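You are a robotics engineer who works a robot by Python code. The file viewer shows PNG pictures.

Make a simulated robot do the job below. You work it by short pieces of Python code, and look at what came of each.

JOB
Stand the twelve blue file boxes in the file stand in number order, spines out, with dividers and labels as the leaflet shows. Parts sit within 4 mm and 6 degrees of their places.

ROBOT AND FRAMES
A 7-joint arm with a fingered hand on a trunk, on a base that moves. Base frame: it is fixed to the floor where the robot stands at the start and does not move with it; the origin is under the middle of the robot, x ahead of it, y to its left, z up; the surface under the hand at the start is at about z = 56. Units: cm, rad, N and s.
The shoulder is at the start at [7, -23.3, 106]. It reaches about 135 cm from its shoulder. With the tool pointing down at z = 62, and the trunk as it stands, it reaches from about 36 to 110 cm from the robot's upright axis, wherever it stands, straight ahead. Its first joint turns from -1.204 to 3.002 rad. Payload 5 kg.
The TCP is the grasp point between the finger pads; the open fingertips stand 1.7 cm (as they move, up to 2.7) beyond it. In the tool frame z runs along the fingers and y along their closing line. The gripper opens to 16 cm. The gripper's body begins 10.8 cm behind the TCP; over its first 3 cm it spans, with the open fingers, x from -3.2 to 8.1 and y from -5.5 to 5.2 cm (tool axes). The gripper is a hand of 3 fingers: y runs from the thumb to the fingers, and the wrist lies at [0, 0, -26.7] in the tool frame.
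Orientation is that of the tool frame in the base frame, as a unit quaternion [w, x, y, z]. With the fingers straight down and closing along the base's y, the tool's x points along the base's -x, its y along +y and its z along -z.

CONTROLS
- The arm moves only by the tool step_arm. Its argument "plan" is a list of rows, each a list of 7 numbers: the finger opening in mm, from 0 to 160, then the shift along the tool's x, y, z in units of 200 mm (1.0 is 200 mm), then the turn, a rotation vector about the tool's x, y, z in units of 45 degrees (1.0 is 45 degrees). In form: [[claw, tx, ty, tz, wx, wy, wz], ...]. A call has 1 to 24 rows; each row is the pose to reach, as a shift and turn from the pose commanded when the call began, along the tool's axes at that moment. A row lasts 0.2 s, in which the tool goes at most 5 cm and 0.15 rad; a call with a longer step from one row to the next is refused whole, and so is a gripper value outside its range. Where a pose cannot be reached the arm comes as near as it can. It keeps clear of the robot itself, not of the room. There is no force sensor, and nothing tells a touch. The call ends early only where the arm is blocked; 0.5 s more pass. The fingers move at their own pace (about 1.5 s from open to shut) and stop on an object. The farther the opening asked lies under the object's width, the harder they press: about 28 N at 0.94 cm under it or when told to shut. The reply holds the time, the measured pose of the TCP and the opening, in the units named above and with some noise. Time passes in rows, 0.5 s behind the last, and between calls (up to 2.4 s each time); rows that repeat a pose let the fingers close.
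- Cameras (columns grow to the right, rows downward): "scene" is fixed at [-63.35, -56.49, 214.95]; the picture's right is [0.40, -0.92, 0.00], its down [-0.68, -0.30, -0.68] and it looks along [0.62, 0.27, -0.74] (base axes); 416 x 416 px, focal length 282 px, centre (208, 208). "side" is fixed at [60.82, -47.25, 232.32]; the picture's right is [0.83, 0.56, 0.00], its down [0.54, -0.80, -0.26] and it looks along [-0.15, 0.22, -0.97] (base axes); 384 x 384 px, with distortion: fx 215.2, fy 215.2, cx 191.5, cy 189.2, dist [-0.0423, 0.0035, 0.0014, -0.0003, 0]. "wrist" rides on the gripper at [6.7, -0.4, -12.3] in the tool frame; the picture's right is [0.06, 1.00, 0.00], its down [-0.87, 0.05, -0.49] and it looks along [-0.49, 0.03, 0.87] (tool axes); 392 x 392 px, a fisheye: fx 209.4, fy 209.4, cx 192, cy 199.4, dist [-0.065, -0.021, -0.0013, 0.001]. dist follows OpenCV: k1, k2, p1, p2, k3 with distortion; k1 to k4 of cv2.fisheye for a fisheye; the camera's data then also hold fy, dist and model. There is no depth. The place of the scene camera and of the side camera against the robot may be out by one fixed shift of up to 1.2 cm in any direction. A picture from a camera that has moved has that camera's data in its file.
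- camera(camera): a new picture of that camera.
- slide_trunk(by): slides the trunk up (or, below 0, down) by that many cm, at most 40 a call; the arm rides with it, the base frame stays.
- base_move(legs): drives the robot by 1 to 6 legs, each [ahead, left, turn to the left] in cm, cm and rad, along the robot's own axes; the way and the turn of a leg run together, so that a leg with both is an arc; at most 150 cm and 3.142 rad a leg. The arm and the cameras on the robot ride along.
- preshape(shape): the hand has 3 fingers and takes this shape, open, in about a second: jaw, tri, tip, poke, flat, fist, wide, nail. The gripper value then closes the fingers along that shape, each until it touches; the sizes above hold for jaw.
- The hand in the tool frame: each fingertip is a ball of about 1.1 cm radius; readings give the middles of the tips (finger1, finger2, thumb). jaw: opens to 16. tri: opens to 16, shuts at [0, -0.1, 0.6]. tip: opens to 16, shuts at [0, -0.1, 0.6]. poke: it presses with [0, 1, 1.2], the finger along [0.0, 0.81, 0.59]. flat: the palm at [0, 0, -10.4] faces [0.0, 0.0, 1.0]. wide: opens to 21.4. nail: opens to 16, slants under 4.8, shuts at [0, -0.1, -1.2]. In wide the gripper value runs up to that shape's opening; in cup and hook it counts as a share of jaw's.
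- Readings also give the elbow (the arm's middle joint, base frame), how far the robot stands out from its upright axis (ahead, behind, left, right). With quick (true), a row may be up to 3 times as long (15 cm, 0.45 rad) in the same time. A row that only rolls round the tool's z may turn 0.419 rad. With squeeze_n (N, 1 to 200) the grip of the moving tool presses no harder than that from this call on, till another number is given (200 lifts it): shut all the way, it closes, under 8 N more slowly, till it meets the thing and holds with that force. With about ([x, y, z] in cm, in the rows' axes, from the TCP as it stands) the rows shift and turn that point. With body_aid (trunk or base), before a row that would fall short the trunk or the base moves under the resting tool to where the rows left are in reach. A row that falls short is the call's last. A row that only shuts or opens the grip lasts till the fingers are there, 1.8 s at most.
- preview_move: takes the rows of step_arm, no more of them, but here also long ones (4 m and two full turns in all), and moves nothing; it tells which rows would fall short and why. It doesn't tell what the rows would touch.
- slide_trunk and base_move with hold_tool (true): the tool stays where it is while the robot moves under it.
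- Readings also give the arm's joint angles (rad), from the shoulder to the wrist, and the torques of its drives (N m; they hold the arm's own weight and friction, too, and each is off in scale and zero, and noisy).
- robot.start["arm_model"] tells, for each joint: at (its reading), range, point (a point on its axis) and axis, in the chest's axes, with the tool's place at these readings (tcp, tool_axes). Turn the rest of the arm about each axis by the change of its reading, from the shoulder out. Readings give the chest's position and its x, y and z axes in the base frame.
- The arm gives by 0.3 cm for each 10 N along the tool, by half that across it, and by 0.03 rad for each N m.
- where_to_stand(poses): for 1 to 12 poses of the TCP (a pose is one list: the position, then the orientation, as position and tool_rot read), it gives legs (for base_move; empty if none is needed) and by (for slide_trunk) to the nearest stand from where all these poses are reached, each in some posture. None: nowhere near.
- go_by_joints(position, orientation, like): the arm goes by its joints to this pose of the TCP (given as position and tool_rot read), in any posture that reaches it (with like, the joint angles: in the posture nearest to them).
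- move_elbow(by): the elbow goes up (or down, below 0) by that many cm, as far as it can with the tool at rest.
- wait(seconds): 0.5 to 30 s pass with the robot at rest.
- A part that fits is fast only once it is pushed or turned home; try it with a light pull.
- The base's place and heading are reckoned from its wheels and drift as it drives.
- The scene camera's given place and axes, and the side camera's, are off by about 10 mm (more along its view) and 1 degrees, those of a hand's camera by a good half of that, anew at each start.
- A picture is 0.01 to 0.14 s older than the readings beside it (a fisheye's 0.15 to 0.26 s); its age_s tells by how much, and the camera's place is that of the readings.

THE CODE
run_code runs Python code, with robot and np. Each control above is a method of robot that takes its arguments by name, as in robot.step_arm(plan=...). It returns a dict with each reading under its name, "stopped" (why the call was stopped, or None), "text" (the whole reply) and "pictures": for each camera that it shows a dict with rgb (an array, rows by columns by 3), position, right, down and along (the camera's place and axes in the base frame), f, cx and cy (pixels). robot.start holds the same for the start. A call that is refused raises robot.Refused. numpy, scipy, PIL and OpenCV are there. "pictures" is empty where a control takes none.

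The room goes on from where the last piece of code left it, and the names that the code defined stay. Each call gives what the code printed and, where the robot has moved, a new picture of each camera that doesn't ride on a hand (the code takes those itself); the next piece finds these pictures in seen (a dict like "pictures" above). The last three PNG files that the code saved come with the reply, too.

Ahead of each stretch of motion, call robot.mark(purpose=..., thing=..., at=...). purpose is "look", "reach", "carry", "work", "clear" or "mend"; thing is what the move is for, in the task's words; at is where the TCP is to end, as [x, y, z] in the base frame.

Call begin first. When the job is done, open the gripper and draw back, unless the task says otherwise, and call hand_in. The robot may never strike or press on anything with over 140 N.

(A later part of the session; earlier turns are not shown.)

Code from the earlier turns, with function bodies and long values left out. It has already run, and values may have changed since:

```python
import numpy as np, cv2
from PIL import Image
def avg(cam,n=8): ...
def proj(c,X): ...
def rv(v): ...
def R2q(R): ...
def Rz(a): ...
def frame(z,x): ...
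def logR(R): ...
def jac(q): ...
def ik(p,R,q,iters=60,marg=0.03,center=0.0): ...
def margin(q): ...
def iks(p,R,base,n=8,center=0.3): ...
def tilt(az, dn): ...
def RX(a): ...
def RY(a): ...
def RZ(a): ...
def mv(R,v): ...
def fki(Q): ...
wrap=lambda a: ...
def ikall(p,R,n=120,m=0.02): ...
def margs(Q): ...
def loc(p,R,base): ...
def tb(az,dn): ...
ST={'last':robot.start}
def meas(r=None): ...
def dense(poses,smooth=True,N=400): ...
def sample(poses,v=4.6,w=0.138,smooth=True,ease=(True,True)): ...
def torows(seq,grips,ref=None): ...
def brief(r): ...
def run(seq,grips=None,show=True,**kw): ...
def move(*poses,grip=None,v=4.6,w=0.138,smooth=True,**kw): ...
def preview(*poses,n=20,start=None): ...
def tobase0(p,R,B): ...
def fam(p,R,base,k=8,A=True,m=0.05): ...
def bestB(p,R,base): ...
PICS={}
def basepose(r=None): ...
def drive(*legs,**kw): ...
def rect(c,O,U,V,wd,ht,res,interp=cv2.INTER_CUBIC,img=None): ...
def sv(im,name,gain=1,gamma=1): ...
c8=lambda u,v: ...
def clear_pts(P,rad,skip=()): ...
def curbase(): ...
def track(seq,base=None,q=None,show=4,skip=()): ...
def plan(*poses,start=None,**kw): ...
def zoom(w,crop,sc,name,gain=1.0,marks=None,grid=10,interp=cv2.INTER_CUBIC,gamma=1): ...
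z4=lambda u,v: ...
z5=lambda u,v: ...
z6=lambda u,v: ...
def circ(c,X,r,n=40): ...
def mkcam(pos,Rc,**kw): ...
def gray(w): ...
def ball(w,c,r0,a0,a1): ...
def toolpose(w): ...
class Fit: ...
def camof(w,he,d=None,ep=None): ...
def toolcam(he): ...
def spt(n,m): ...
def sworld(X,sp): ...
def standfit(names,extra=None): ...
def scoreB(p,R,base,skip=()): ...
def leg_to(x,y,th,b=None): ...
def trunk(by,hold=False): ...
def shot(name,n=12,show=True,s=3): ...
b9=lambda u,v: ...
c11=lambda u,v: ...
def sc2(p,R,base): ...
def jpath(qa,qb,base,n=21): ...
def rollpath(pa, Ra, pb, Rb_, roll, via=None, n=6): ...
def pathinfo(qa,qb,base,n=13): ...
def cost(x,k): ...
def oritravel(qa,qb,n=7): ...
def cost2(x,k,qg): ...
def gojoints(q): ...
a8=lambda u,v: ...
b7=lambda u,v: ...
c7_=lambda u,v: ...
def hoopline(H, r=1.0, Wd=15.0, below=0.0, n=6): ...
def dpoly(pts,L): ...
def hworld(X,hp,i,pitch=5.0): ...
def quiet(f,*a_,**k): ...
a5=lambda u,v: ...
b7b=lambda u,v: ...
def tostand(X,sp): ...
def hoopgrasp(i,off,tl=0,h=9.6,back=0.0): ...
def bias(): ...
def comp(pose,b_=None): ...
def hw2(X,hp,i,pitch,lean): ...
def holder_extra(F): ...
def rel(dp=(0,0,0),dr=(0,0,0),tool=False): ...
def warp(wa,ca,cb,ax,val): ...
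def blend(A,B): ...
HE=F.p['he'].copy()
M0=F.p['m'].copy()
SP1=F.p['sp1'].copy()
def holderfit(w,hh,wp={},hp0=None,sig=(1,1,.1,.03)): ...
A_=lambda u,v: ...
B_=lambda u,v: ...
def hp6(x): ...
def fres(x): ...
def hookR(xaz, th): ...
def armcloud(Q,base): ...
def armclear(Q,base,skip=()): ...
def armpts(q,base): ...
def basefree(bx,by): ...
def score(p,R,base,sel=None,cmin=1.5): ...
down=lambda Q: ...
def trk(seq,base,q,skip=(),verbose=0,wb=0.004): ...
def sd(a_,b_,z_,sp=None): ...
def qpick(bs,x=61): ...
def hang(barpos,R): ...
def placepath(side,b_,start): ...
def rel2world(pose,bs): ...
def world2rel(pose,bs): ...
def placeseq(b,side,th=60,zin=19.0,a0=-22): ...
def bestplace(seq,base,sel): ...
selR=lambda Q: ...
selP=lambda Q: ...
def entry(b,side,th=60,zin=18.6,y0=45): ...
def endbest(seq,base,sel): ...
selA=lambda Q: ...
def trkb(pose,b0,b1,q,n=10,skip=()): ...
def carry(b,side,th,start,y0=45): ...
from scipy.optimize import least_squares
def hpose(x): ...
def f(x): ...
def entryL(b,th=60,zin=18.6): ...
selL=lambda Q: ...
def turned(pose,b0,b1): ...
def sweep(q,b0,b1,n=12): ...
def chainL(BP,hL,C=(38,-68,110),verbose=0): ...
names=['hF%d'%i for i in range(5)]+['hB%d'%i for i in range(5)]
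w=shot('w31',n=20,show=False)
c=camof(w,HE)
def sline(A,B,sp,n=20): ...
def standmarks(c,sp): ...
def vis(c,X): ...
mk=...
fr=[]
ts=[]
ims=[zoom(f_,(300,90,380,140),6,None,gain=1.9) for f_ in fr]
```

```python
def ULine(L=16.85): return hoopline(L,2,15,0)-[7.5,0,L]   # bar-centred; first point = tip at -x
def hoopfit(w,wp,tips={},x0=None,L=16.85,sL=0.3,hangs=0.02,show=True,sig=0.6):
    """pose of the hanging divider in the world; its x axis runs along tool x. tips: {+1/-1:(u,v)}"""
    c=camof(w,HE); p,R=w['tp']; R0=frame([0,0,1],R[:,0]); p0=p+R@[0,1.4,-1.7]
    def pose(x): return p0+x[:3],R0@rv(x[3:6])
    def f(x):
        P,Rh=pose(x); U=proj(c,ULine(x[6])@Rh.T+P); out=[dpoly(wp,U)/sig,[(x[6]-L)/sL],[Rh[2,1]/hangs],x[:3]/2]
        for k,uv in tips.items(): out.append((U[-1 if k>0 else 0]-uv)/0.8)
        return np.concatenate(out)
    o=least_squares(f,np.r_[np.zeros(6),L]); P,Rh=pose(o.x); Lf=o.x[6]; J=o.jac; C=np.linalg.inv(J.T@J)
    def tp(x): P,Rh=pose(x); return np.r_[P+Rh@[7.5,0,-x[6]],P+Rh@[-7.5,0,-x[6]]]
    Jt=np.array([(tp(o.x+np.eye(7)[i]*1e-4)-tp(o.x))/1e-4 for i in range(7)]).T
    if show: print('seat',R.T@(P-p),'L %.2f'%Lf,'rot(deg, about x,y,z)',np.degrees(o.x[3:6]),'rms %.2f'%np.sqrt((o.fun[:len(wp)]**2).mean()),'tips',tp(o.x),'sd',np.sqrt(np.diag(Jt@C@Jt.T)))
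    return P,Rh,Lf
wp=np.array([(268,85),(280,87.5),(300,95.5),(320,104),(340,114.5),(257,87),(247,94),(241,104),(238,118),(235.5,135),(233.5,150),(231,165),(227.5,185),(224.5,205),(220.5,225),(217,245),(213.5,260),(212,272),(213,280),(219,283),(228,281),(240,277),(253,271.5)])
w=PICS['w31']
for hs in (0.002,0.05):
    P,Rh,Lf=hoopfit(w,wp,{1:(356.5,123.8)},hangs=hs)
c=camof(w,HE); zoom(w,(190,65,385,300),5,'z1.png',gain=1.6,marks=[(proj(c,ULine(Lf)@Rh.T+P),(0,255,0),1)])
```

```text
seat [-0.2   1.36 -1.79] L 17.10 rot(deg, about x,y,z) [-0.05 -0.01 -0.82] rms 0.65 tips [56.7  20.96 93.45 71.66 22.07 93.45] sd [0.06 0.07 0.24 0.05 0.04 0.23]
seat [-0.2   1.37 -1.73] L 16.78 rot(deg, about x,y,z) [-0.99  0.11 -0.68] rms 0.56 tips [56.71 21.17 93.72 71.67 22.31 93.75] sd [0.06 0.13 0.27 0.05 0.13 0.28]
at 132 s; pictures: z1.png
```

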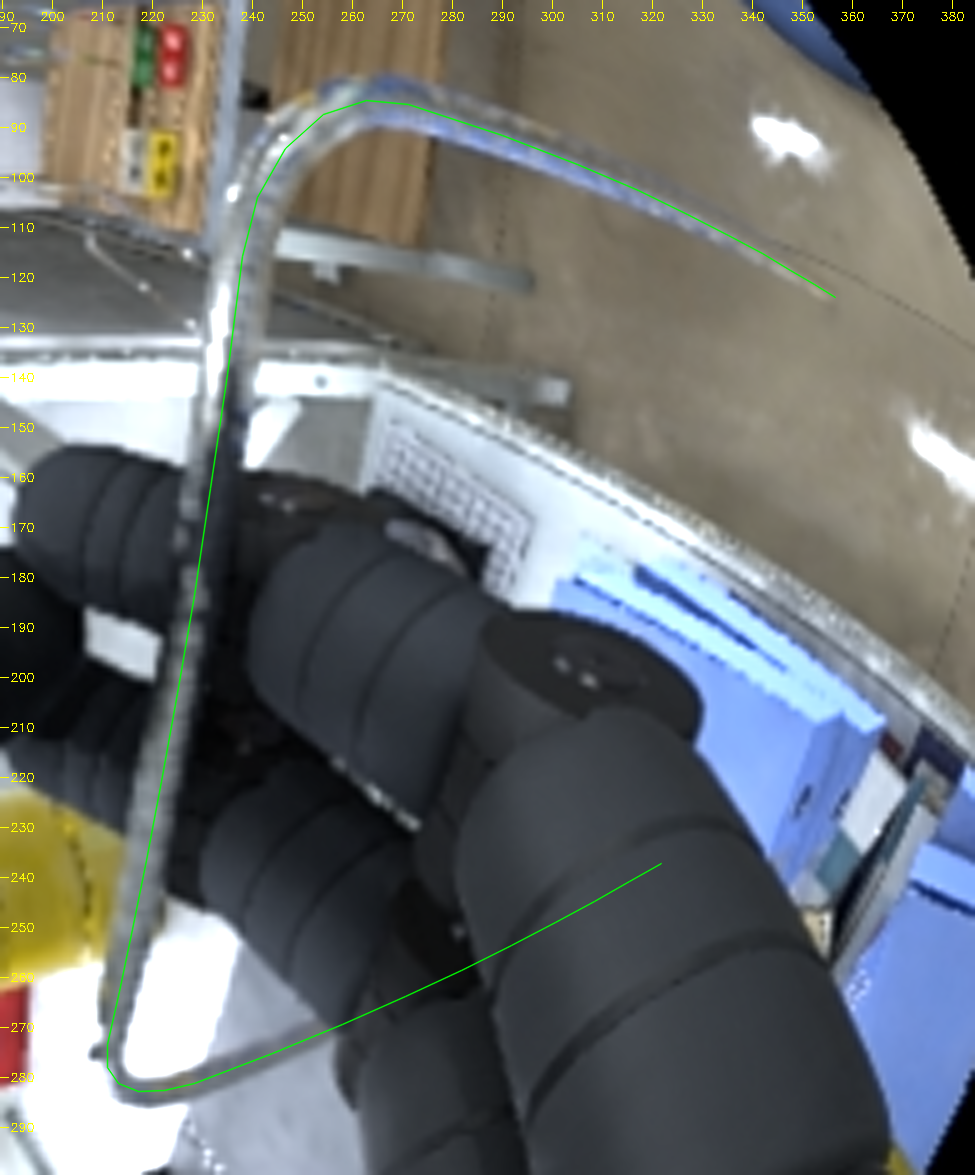

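```python
SEAT=np.array([-0.2,1.36,-1.76]); LD=17.0
q=np.array(ST['last']['joint angles']); BL=curbase()
def entryL(b,th=66,zin=18.3,sp=None):
    R=hookR(183.9,th)
    return [hang(sd(a_,b,z_,sp),R) for a_,z_ in [(-22,zin),(-15,zin),(-8,zin),(0,zin),(7.5,zin),(7.5,14.5)]]
for th in (62,66,70):
    S=entryL(-54,th); seq=plan(S[2],S[4]); o=trk(seq,BL,q)
    P_,R_,E_,W5,W6=fki(o['Q']); off=np.array([BL[0],BL[1],BL[3]]); Rb=Rz(BL[2])
    print(th,o['m'],o['cl']); print(np.c_[W5@Rb.T+off,W6@Rb.T+off][3::2].round(1))
sc_=avg('scene',4); zoom(sc_,(70,100,200,200),9,'z1.png',gain=1.3)
```

```text
62 0.49 (-0.4, 'beam', 8)
[[ 62.9  35.1 125.3  71.5  32.2 123. ]
 [ 70.6  31.6 126.2  79.1  28.7 123.3]
 [ 78.8  30.8 126.6  87.4  28.8 123.3]
 [ 85.7  30.4 126.8  94.4  29.3 123.3]]
66 0.49 (1.5, 'beam', 8)
[[ 62.9  36.1 123.7  71.5  32.9 121.8]
 [ 70.6  33.  124.2  79.1  29.6 121.8]
 [ 78.8  32.2 124.7  87.3  29.6 121.8]
 [ 85.6  31.9 125.   94.3  30.2 121.8]]
70 0.49 (3.5, 'beam', 8)
[[ 62.9  37.1 122.2  71.5  33.4 120.6]
 [ 70.6  34.2 122.1  79.   30.3 120.3]
 [ 78.8  33.5 122.7  87.3  30.3 120.2]
 [ 85.6  33.1 123.1  94.3  30.9 120.2]]
at 135 s; pictures: z1.png
```

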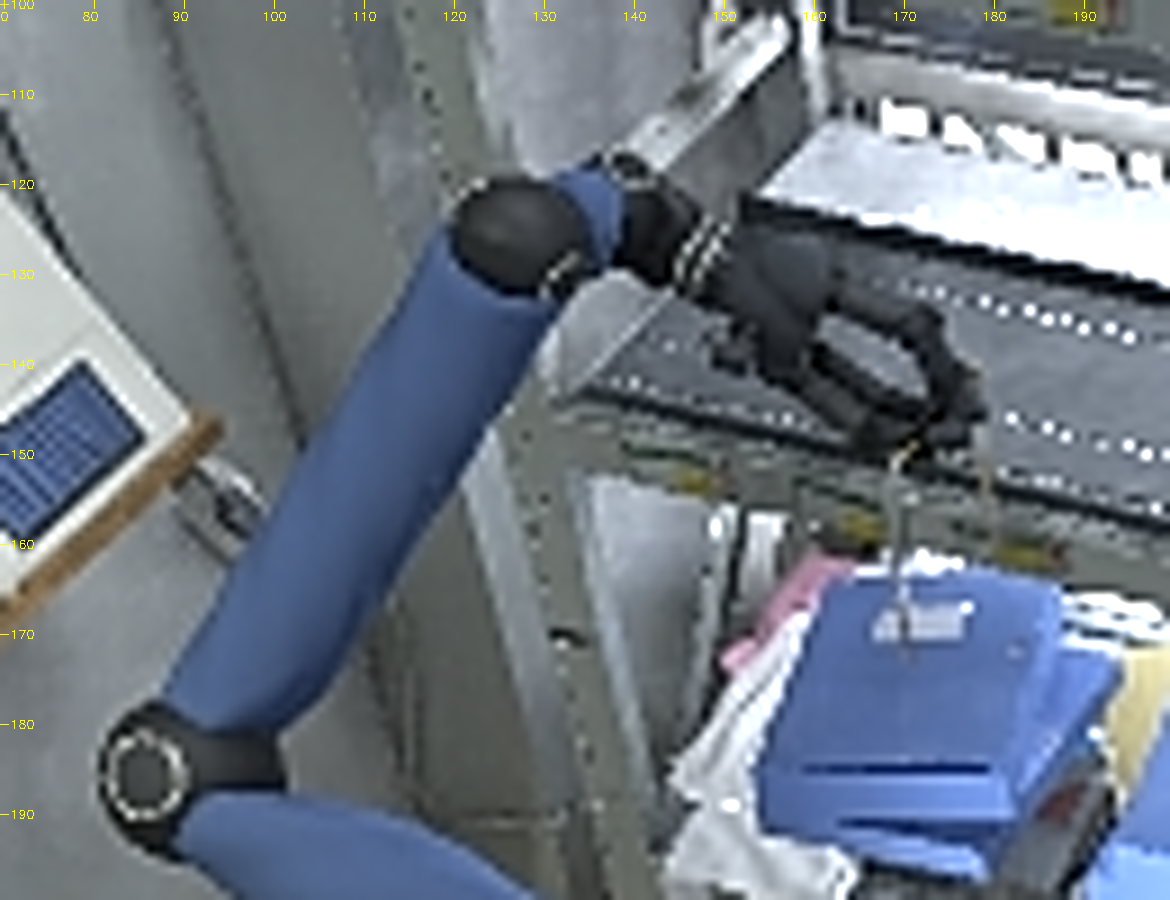

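```python
TH=68
S=entryL(-54,TH,zin=18.5); seq=plan(S[2],S[4],v=3.5)
r=run(seq); print(r['fingertips'])
w=shot('w32',n=8); c=camof(w,HE)
zoom(w,(220,60,392,260),6,'z1.png',gain=1.6,marks=standmarks(c,SP1))
```

```text
t 141.0 stop None pos [97.6, 6.18, 111.13] open 0.0 q [2.108, 0.735, 0.831, 1.312, 0.778, 1.21, 1.777] elbow [50.54, 45.1, 106.38] base [-0.24, -9.32, 1.828] chest [0.2, -9.11, 83.82]
  err [ 0.17  0.11 -0.12] [-0.01  0.63  0.1 ]
[[1.5, 0.53, 0.58], [-1.47, 0.53, 0.61], [0.0, -0.58, 0.24]]
at 144 s; pictures: scene, side, w32.png, z1.png
```

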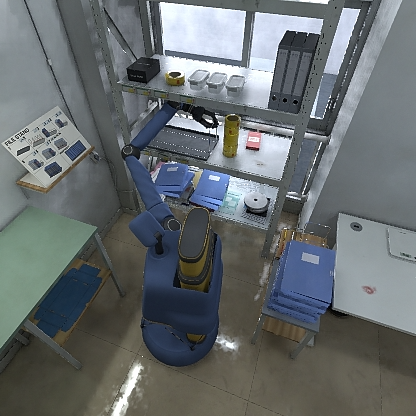

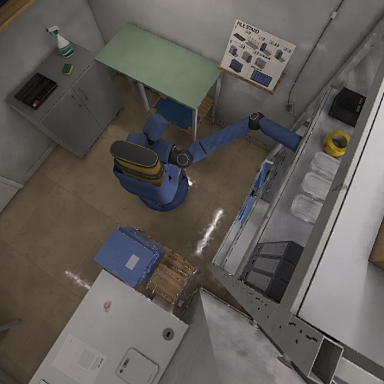

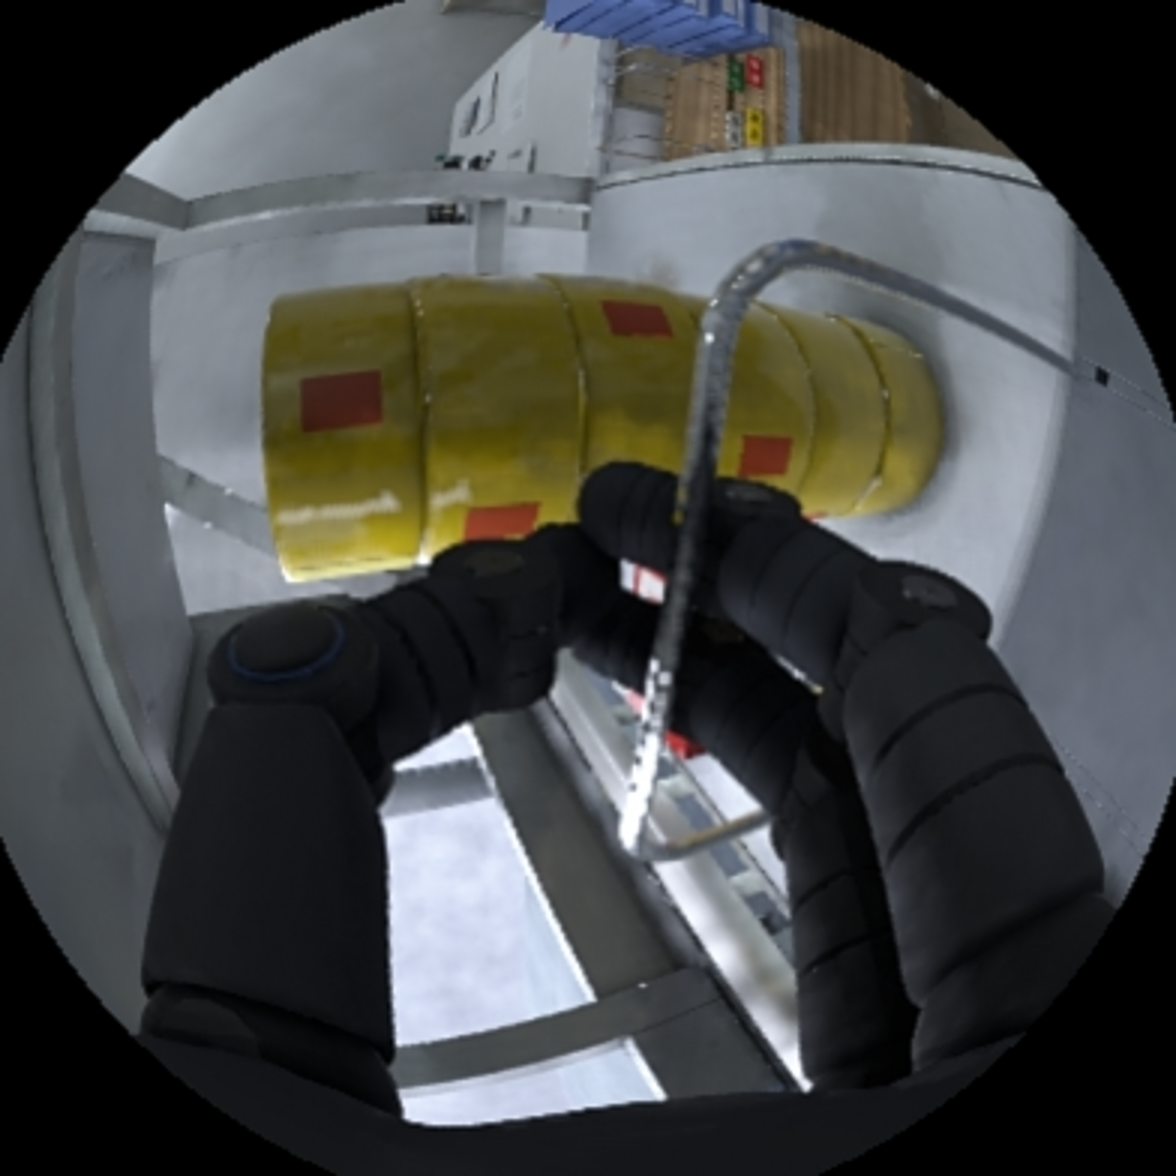

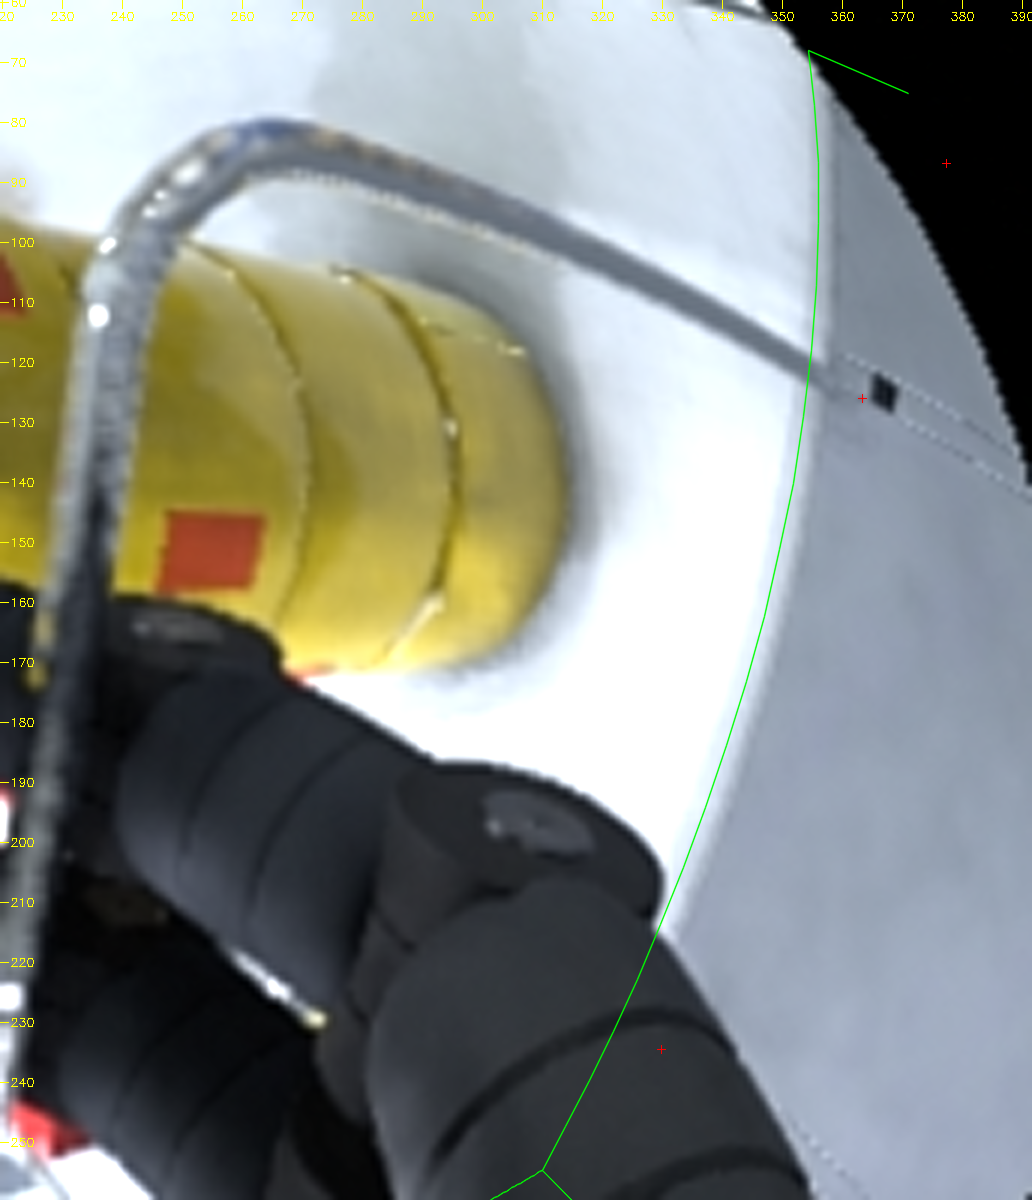

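```python
def stretch(w,crop,sc,name,marks=None,lo=1,hi=99):
    x0,y0,x1,y1=crop; im=np.asarray(w['rgb'],np.float32); sub=im[y0:y1,x0:x1]; m=sub.mean(2)>12
    a_,b_=np.percentile(sub[m],[lo,hi]); return zoom(np.clip((im-a_)/(b_-a_),0,1)*255,crop,sc,name,marks=marks,grid=5 if sc>=12 else 10)
stretch(w,(335,105,392,150),18,'z1.png',lo=0.3)
stretch(w,(325,205,392,295),12,'z2.png',lo=45,hi=97)
zoom(w,(195,215,275,300),12,'z3.png',gain=1.3)
```

```text
at 144 s; pictures: z1.png, z2.png, z3.png
```

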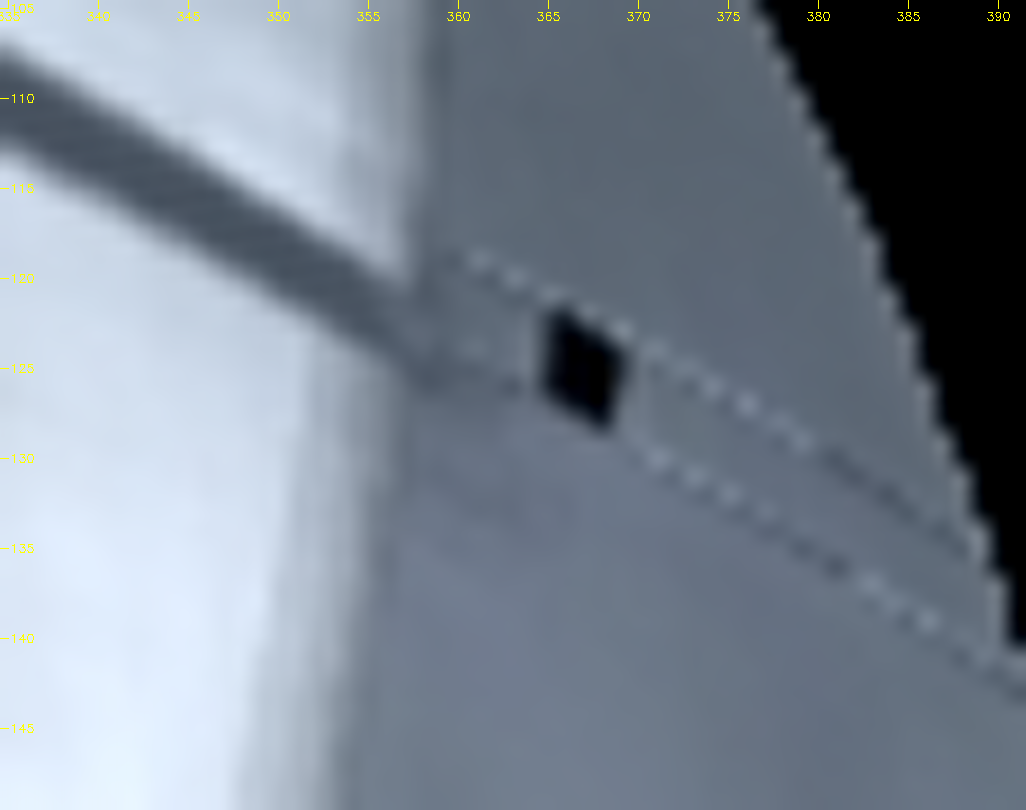

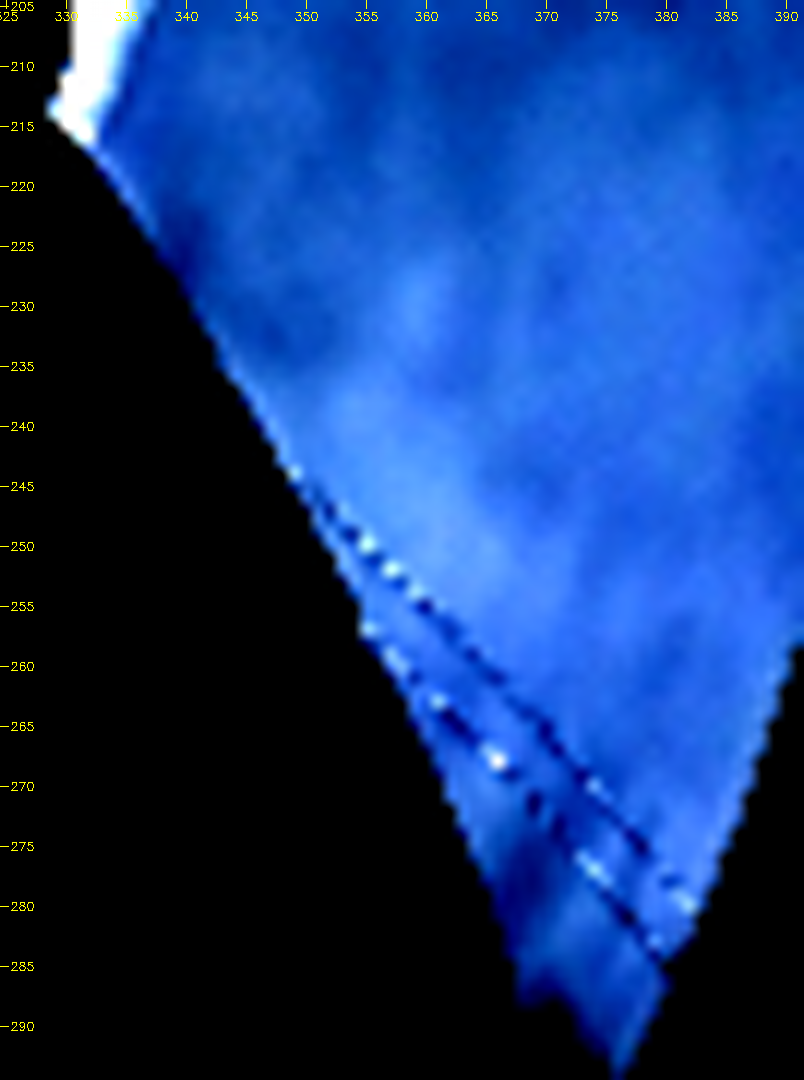

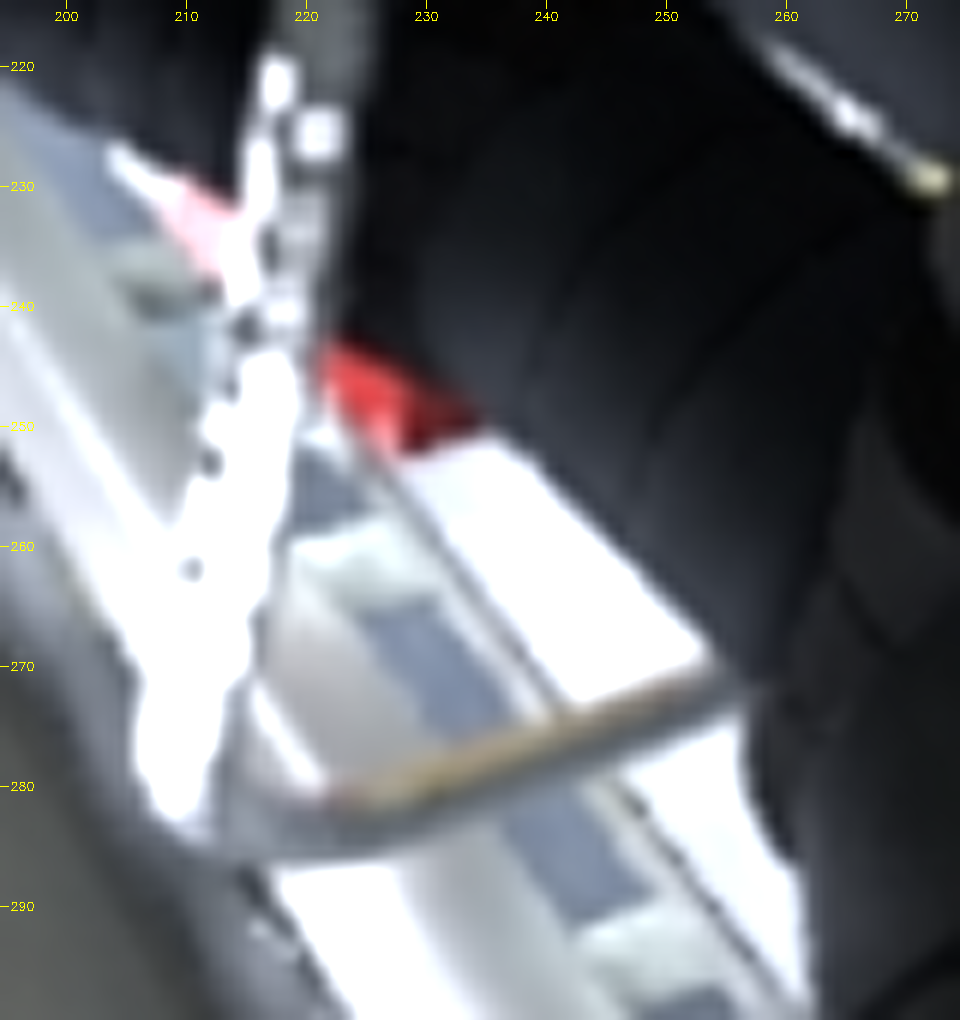

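```python
def sfit(w,pts={},lines=[],sp0=None,sig=(2,2,.15,.03),show=True,cam=None):
    """pts: {name or (a,b,z):(u,v)}; lines: [((A,B),[uv..])] in the stand frame"""
    c=camof(w,HE) if cam is None else cam; sp0=np.array(SP1 if sp0 is None else sp0); piv=np.array([5,-27,0.])
    def mk(x):
        sp=sp0+np.r_[0,0,x[2],x[3]]; sp[:2]+=(sworld(piv,sp0)-sworld(piv,sp))[:2]+x[:2]; return sp
    def f(x):
        sp=mk(x); out=[x/np.array(sig)]
        for k,uv in pts.items(): out.append((proj(c,sworld(spt(k,MS) if isinstance(k,str) else k,sp))[0]-uv)/0.4)
        for (A,B),uv in lines: out.append(dpoly(np.array(uv,float),vis(c,sline(A,B,sp,60)))/0.6)
        return np.concatenate(out)
    o=least_squares(f,np.zeros(4)); sp=mk(o.x)
    if show: print('sp',sp.round(3).tolist(),'dx',o.x.round(3).tolist(),'sd',np.sqrt(np.diag(np.linalg.inv(o.jac.T@o.jac))).round(3).tolist(),'res',o.fun[4:].round(1))
    return sp
MS=np.array([-16,-30,-42,-54,15,-6.4,7.1,-7.8,1.45,1.75,19.95,2.3])
def seam(a_): return ([a_,3,0],[a_,-58,0])
EDGER=([-8,-55.45,0],[20,-55.45,0])
w=PICS['w32']
SP=sfit(w,{'hF4':(366.9,125)},[(seam(-.35),[(361.2,119),(369,122.8),(376,127),(385,132.3)]),(seam(.35),[(371,130),(375,132),(383,137),(386,139)]),
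   (seam(14.65),[(355,250),(360,255),(374,270),(382,280)]),(seam(15.35),[(355,257),(361,263),(366,268),(374,277),(379,283)]),(EDGER,[(357.8,110),(357,122),(355.5,135),(353.5,147),(351,160),(343.5,185),(335,210)])])
wp=np.array([(270,84.4),(290,90.5),(310,98.7),(330,107.3),(340,112.4),(345,115),(350,117.9),(355,121),(255,87),(246,95),(240,105),(237.8,120),(235.6,140),(233,155),(221.5,220),(218,238),(214.5,255),(211.5,270),(211,279),(214,283.5),(222,283),(232,280),(242,276.2),(252,272.5)])
for hs in (0.05,0.003):
    P,Rh,Lf=hoopfit(w,wp,L=17,sL=0.01,hangs=hs)
    print(' tips in stand',tostand([P+Rh@[7.5,0,-17],P+Rh@[-7.5,0,-17]],SP),'bar',tostand(P,SP))
c=camof(w,HE); zoom(w,(190,65,392,300),5,'z1.png',gain=1.6,marks=[(proj(c,ULine(Lf)@Rh.T+P),(0,255,0),1)]+standmarks(c,SP))
```

```text
sp [86.133, 62.3, 92.1, 0.064] dx [-0.666, 0.633, -0.049, 0.009] sd [0.141, 0.042, 0.077, 0.006] res [-1.3 -1.2  0.3  0.4 -0.   0.2 -0.1  0.2  0.1  0.1  0.2  0.1  0.  -0.2 -0.3 -0.2  0.2  0.3  0.5  0.8  0.6  0.4  0.3 -0.2  0.7  0. ]
seat [-0.2   1.31 -1.95] L 17.00 rot(deg, about x,y,z) [ 0.78 -0.65 -1.63] rms 0.63 tips [ 90.08   7.9   93.79 105.06   8.5   93.62] sd [0.04 0.23 0.05 0.04 0.23 0.03]
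 tips in stand [[  0.46 -54.54   1.69]
 [ 15.45 -54.9    1.52]] bar [[  8.15 -54.49  18.6 ]]
seat [-0.19  1.31 -1.92] L 17.00 rot(deg, about x,y,z) [ 0.02 -0.56 -1.62] rms 0.66 tips [ 90.09   8.09  93.76 105.07   8.69  93.62] sd [0.04 0.08 0.05 0.04 0.05 0.03]
 tips in stand [[  0.48 -54.35   1.66]
 [ 15.48 -54.71   1.52]] bar [[  8.15 -54.52  18.59]]
at 144 s; pictures: z1.png
```

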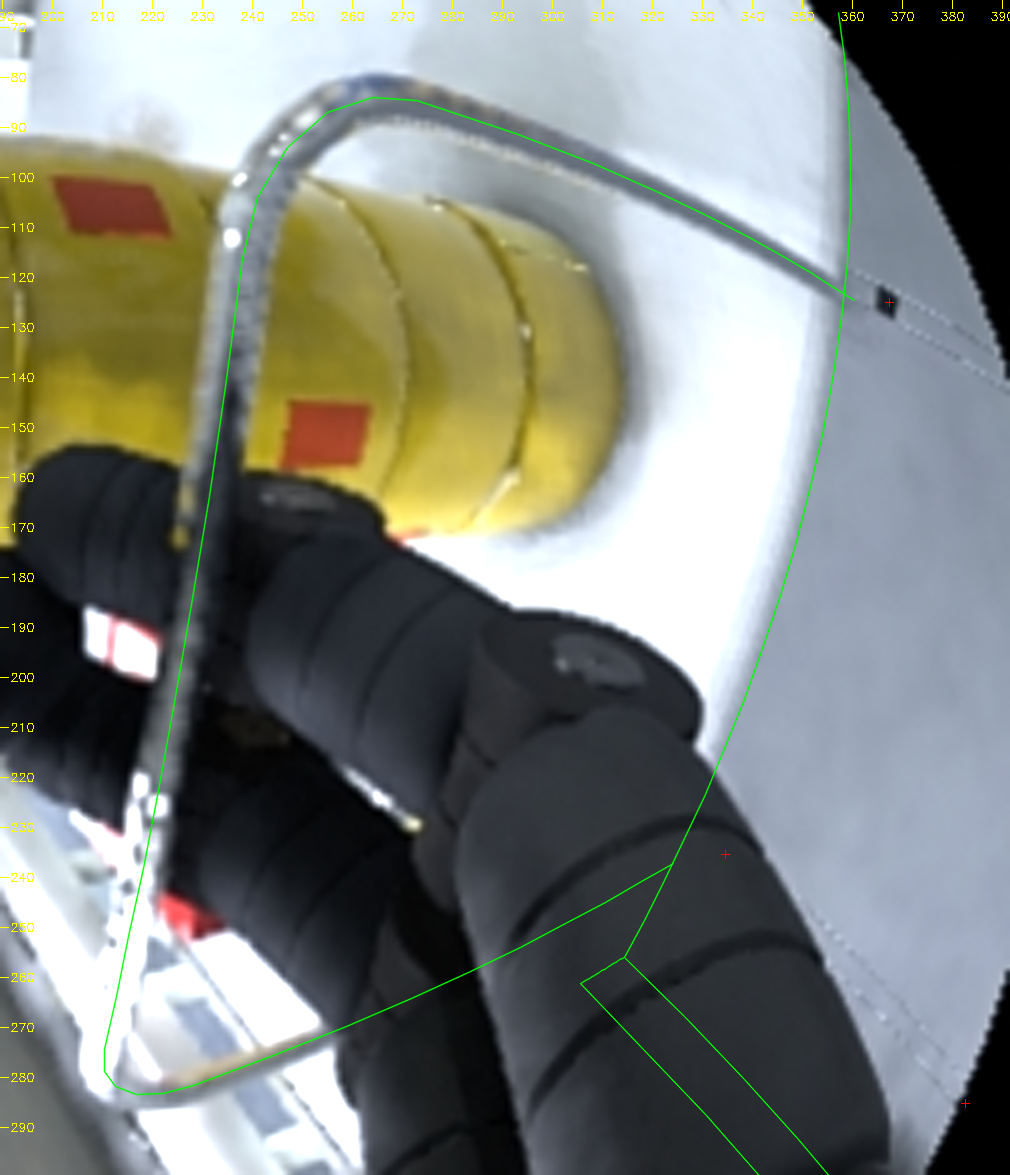

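```python
def goal_from(w,P,Rh,sp,b,ztip,level=True):
    """TCP command that brings the hanging divider over hole pair b with its tips ztip over the plate"""
    p,R=w['tp']; sg=np.sign(Rh[:,0]@RZ(sp[3])[:,0]); xd=sg*RZ(sp[3])[:,0]
    x=Rh[:,0].copy()
    if not level: xd=xd*np.sqrt(1-x[2]**2)+[0,0,x[2]]
    Q=rv(np.cross(x,xd)); Pn=sworld([7.5,b,ztip+LD],sp)
    pn=Pn+Q@(p-P); Rn=Q@R
    pc,Rc=w['cmd']; return pn+(pc-p),Q@Rc
g=goal_from(w,P,Rh,SP,-54,0.6); print(g[0]-ST['cmd'][0],np.degrees(logR(g[1]@ST['cmd'][1].T)))
p0,R0=ST['cmd']
r=run([((p0+g[0])/2,g[1]),g])
w=shot('w33',n=8); c=camof(w,HE)
stretch(w,(335,105,392,150),18,'z1.png',lo=0.3,marks=standmarks(c,SP))
Pp=w['tp'][0]+w['tp'][1]@(PICS['w32']['tp'][1].T@(P-PICS['w32']['tp'][0])); Rp=w['tp'][1]@PICS['w32']['tp'][1].T@Rh
zoom(w,(190,65,392,300),5,'z2.png',gain=1.6,marks=[(proj(c,ULine(Lf)@Rp.T+Pp),(0,255,0),1)]+standmarks(c,SP))
print(tostand([Pp+Rp@[7.5,0,-17],Pp+Rp@[-7.5,0,-17]],SP))
```

```text
[-0.63  0.48 -0.99] [ 0.04 -0.56  1.37]
t 146.4 stop None pos [97.11, 6.72, 110.24] open 0.0 q [2.065, 0.719, 0.845, 1.361, 0.778, 1.155, 1.772] elbow [49.57, 46.36, 105.23] base [-0.24, -9.32, 1.828] chest [0.2, -9.1, 83.82]
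  err [ 0.31  0.17 -0.02] [0.02 0.18 0.11]
[[  0.12 -53.95   0.64]
 [ 15.12 -53.93   0.74]]
at 149 s; pictures: scene, side, w33.png, z1.png, z2.png
```

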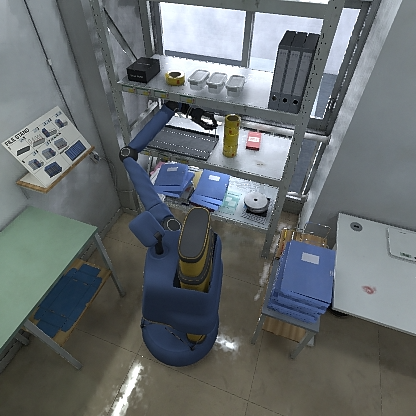

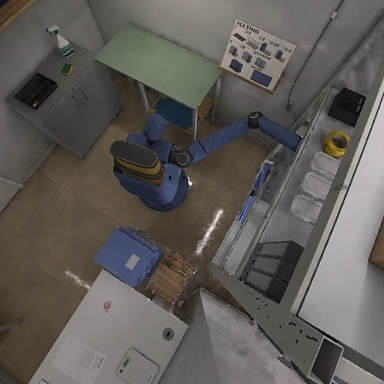

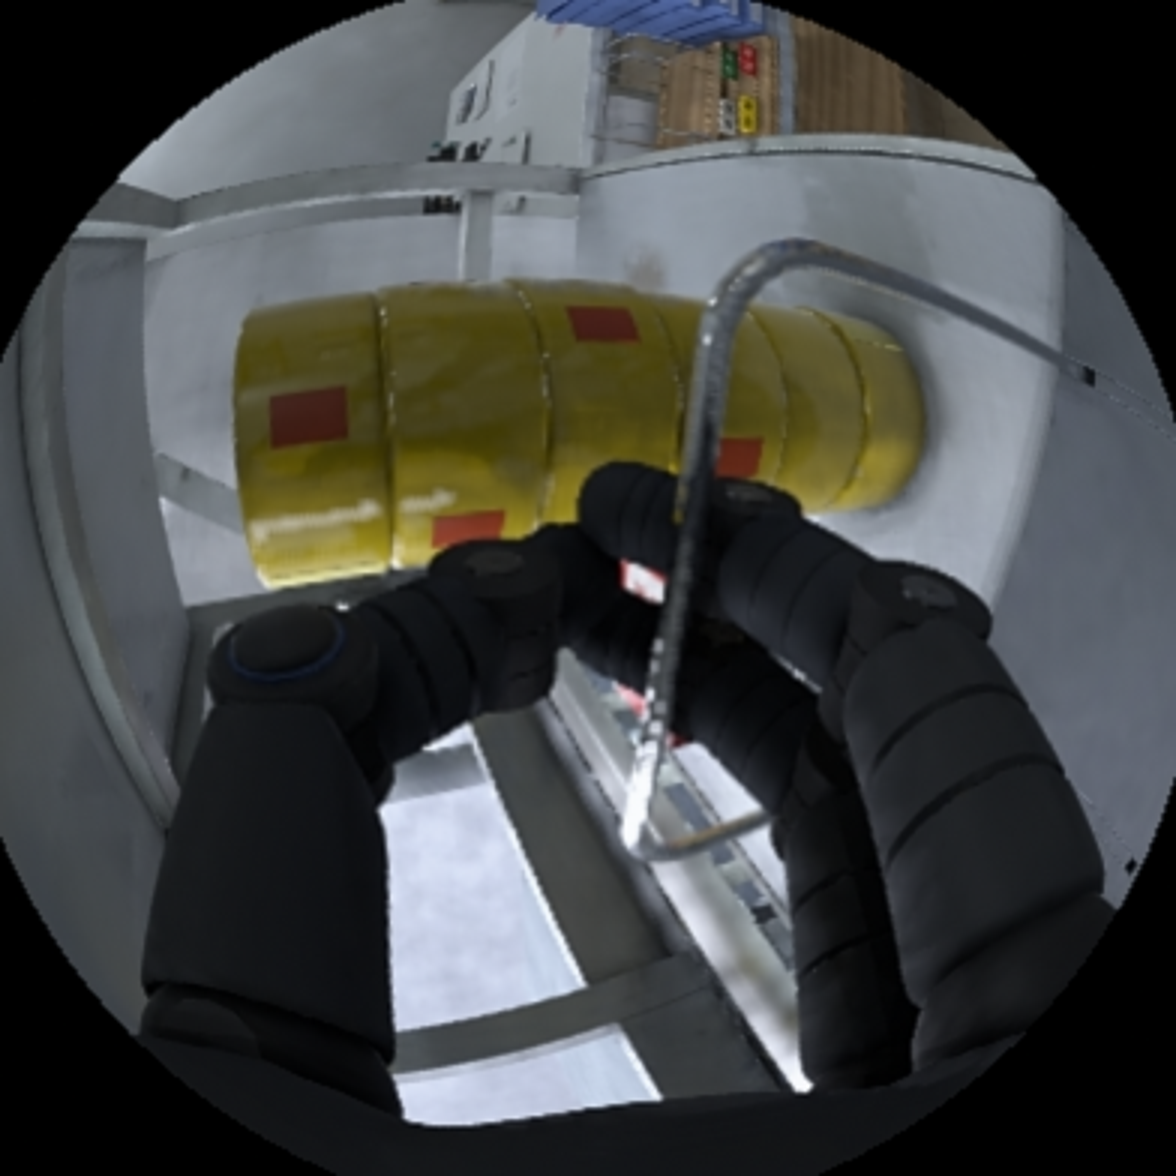

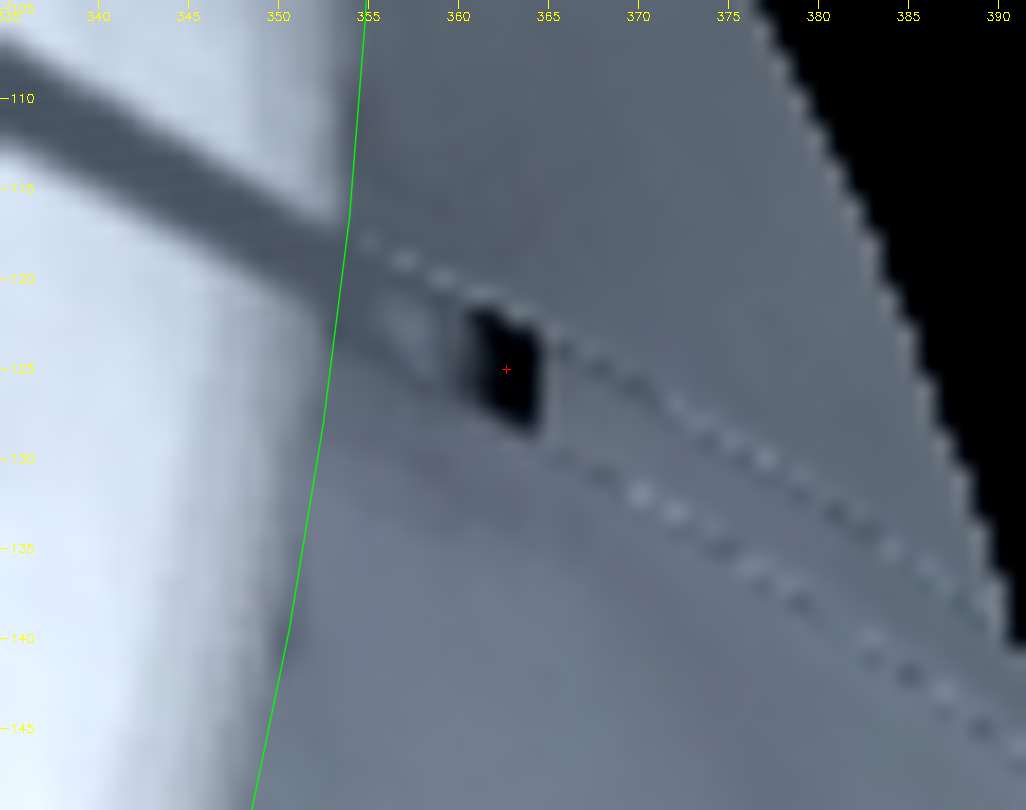

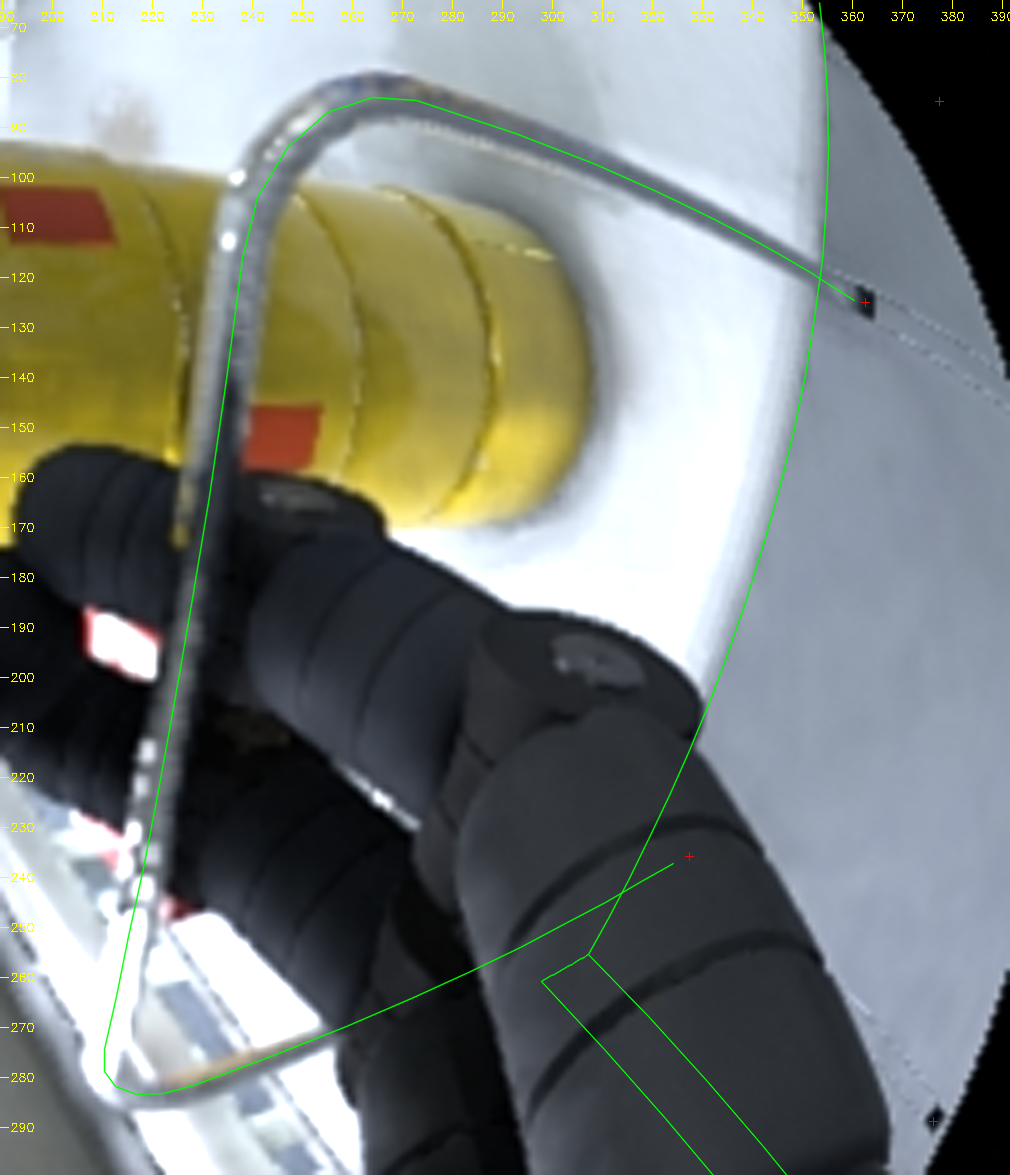

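```python
p0,R0=ST['cmd']; d=np.array([-0.12,-0.05,0])
r=run([(p0+d+[0,0,-z_],R0) for z_ in (0.3,0.6,0.9,1.3,1.8,2.3,2.7)])
w=shot('w34',n=6); c=camof(w,HE)
stretch(w,(335,105,392,150),18,'z1.png',lo=0.3,marks=standmarks(c,SP))
def seated(b,sp,h): return sworld(ULine(LD)+[7.5,b,h],sp)
zoom(w,(170,55,392,300),5,'z2.png',gain=1.6,marks=[(proj(c,seated(-54,SP,15.4)),(0,255,0),1),(proj(c,seated(-54,SP,17)),(255,0,255),1)])
```

```text
t 153.1 stop None pos [96.8, 6.38, 107.52] open 0.0 q [2.009, 0.728, 0.873, 1.403, 0.81, 1.115, 1.803] elbow [49.62, 47.35, 102.94] base [-0.24, -9.32, 1.828] chest [0.18, -9.11, 83.81]
  err [ 0.12 -0.12 -0.04] [0.18 0.19 0.11]
at 155 s; pictures: scene, side, w34.png, z1.png, z2.png
```

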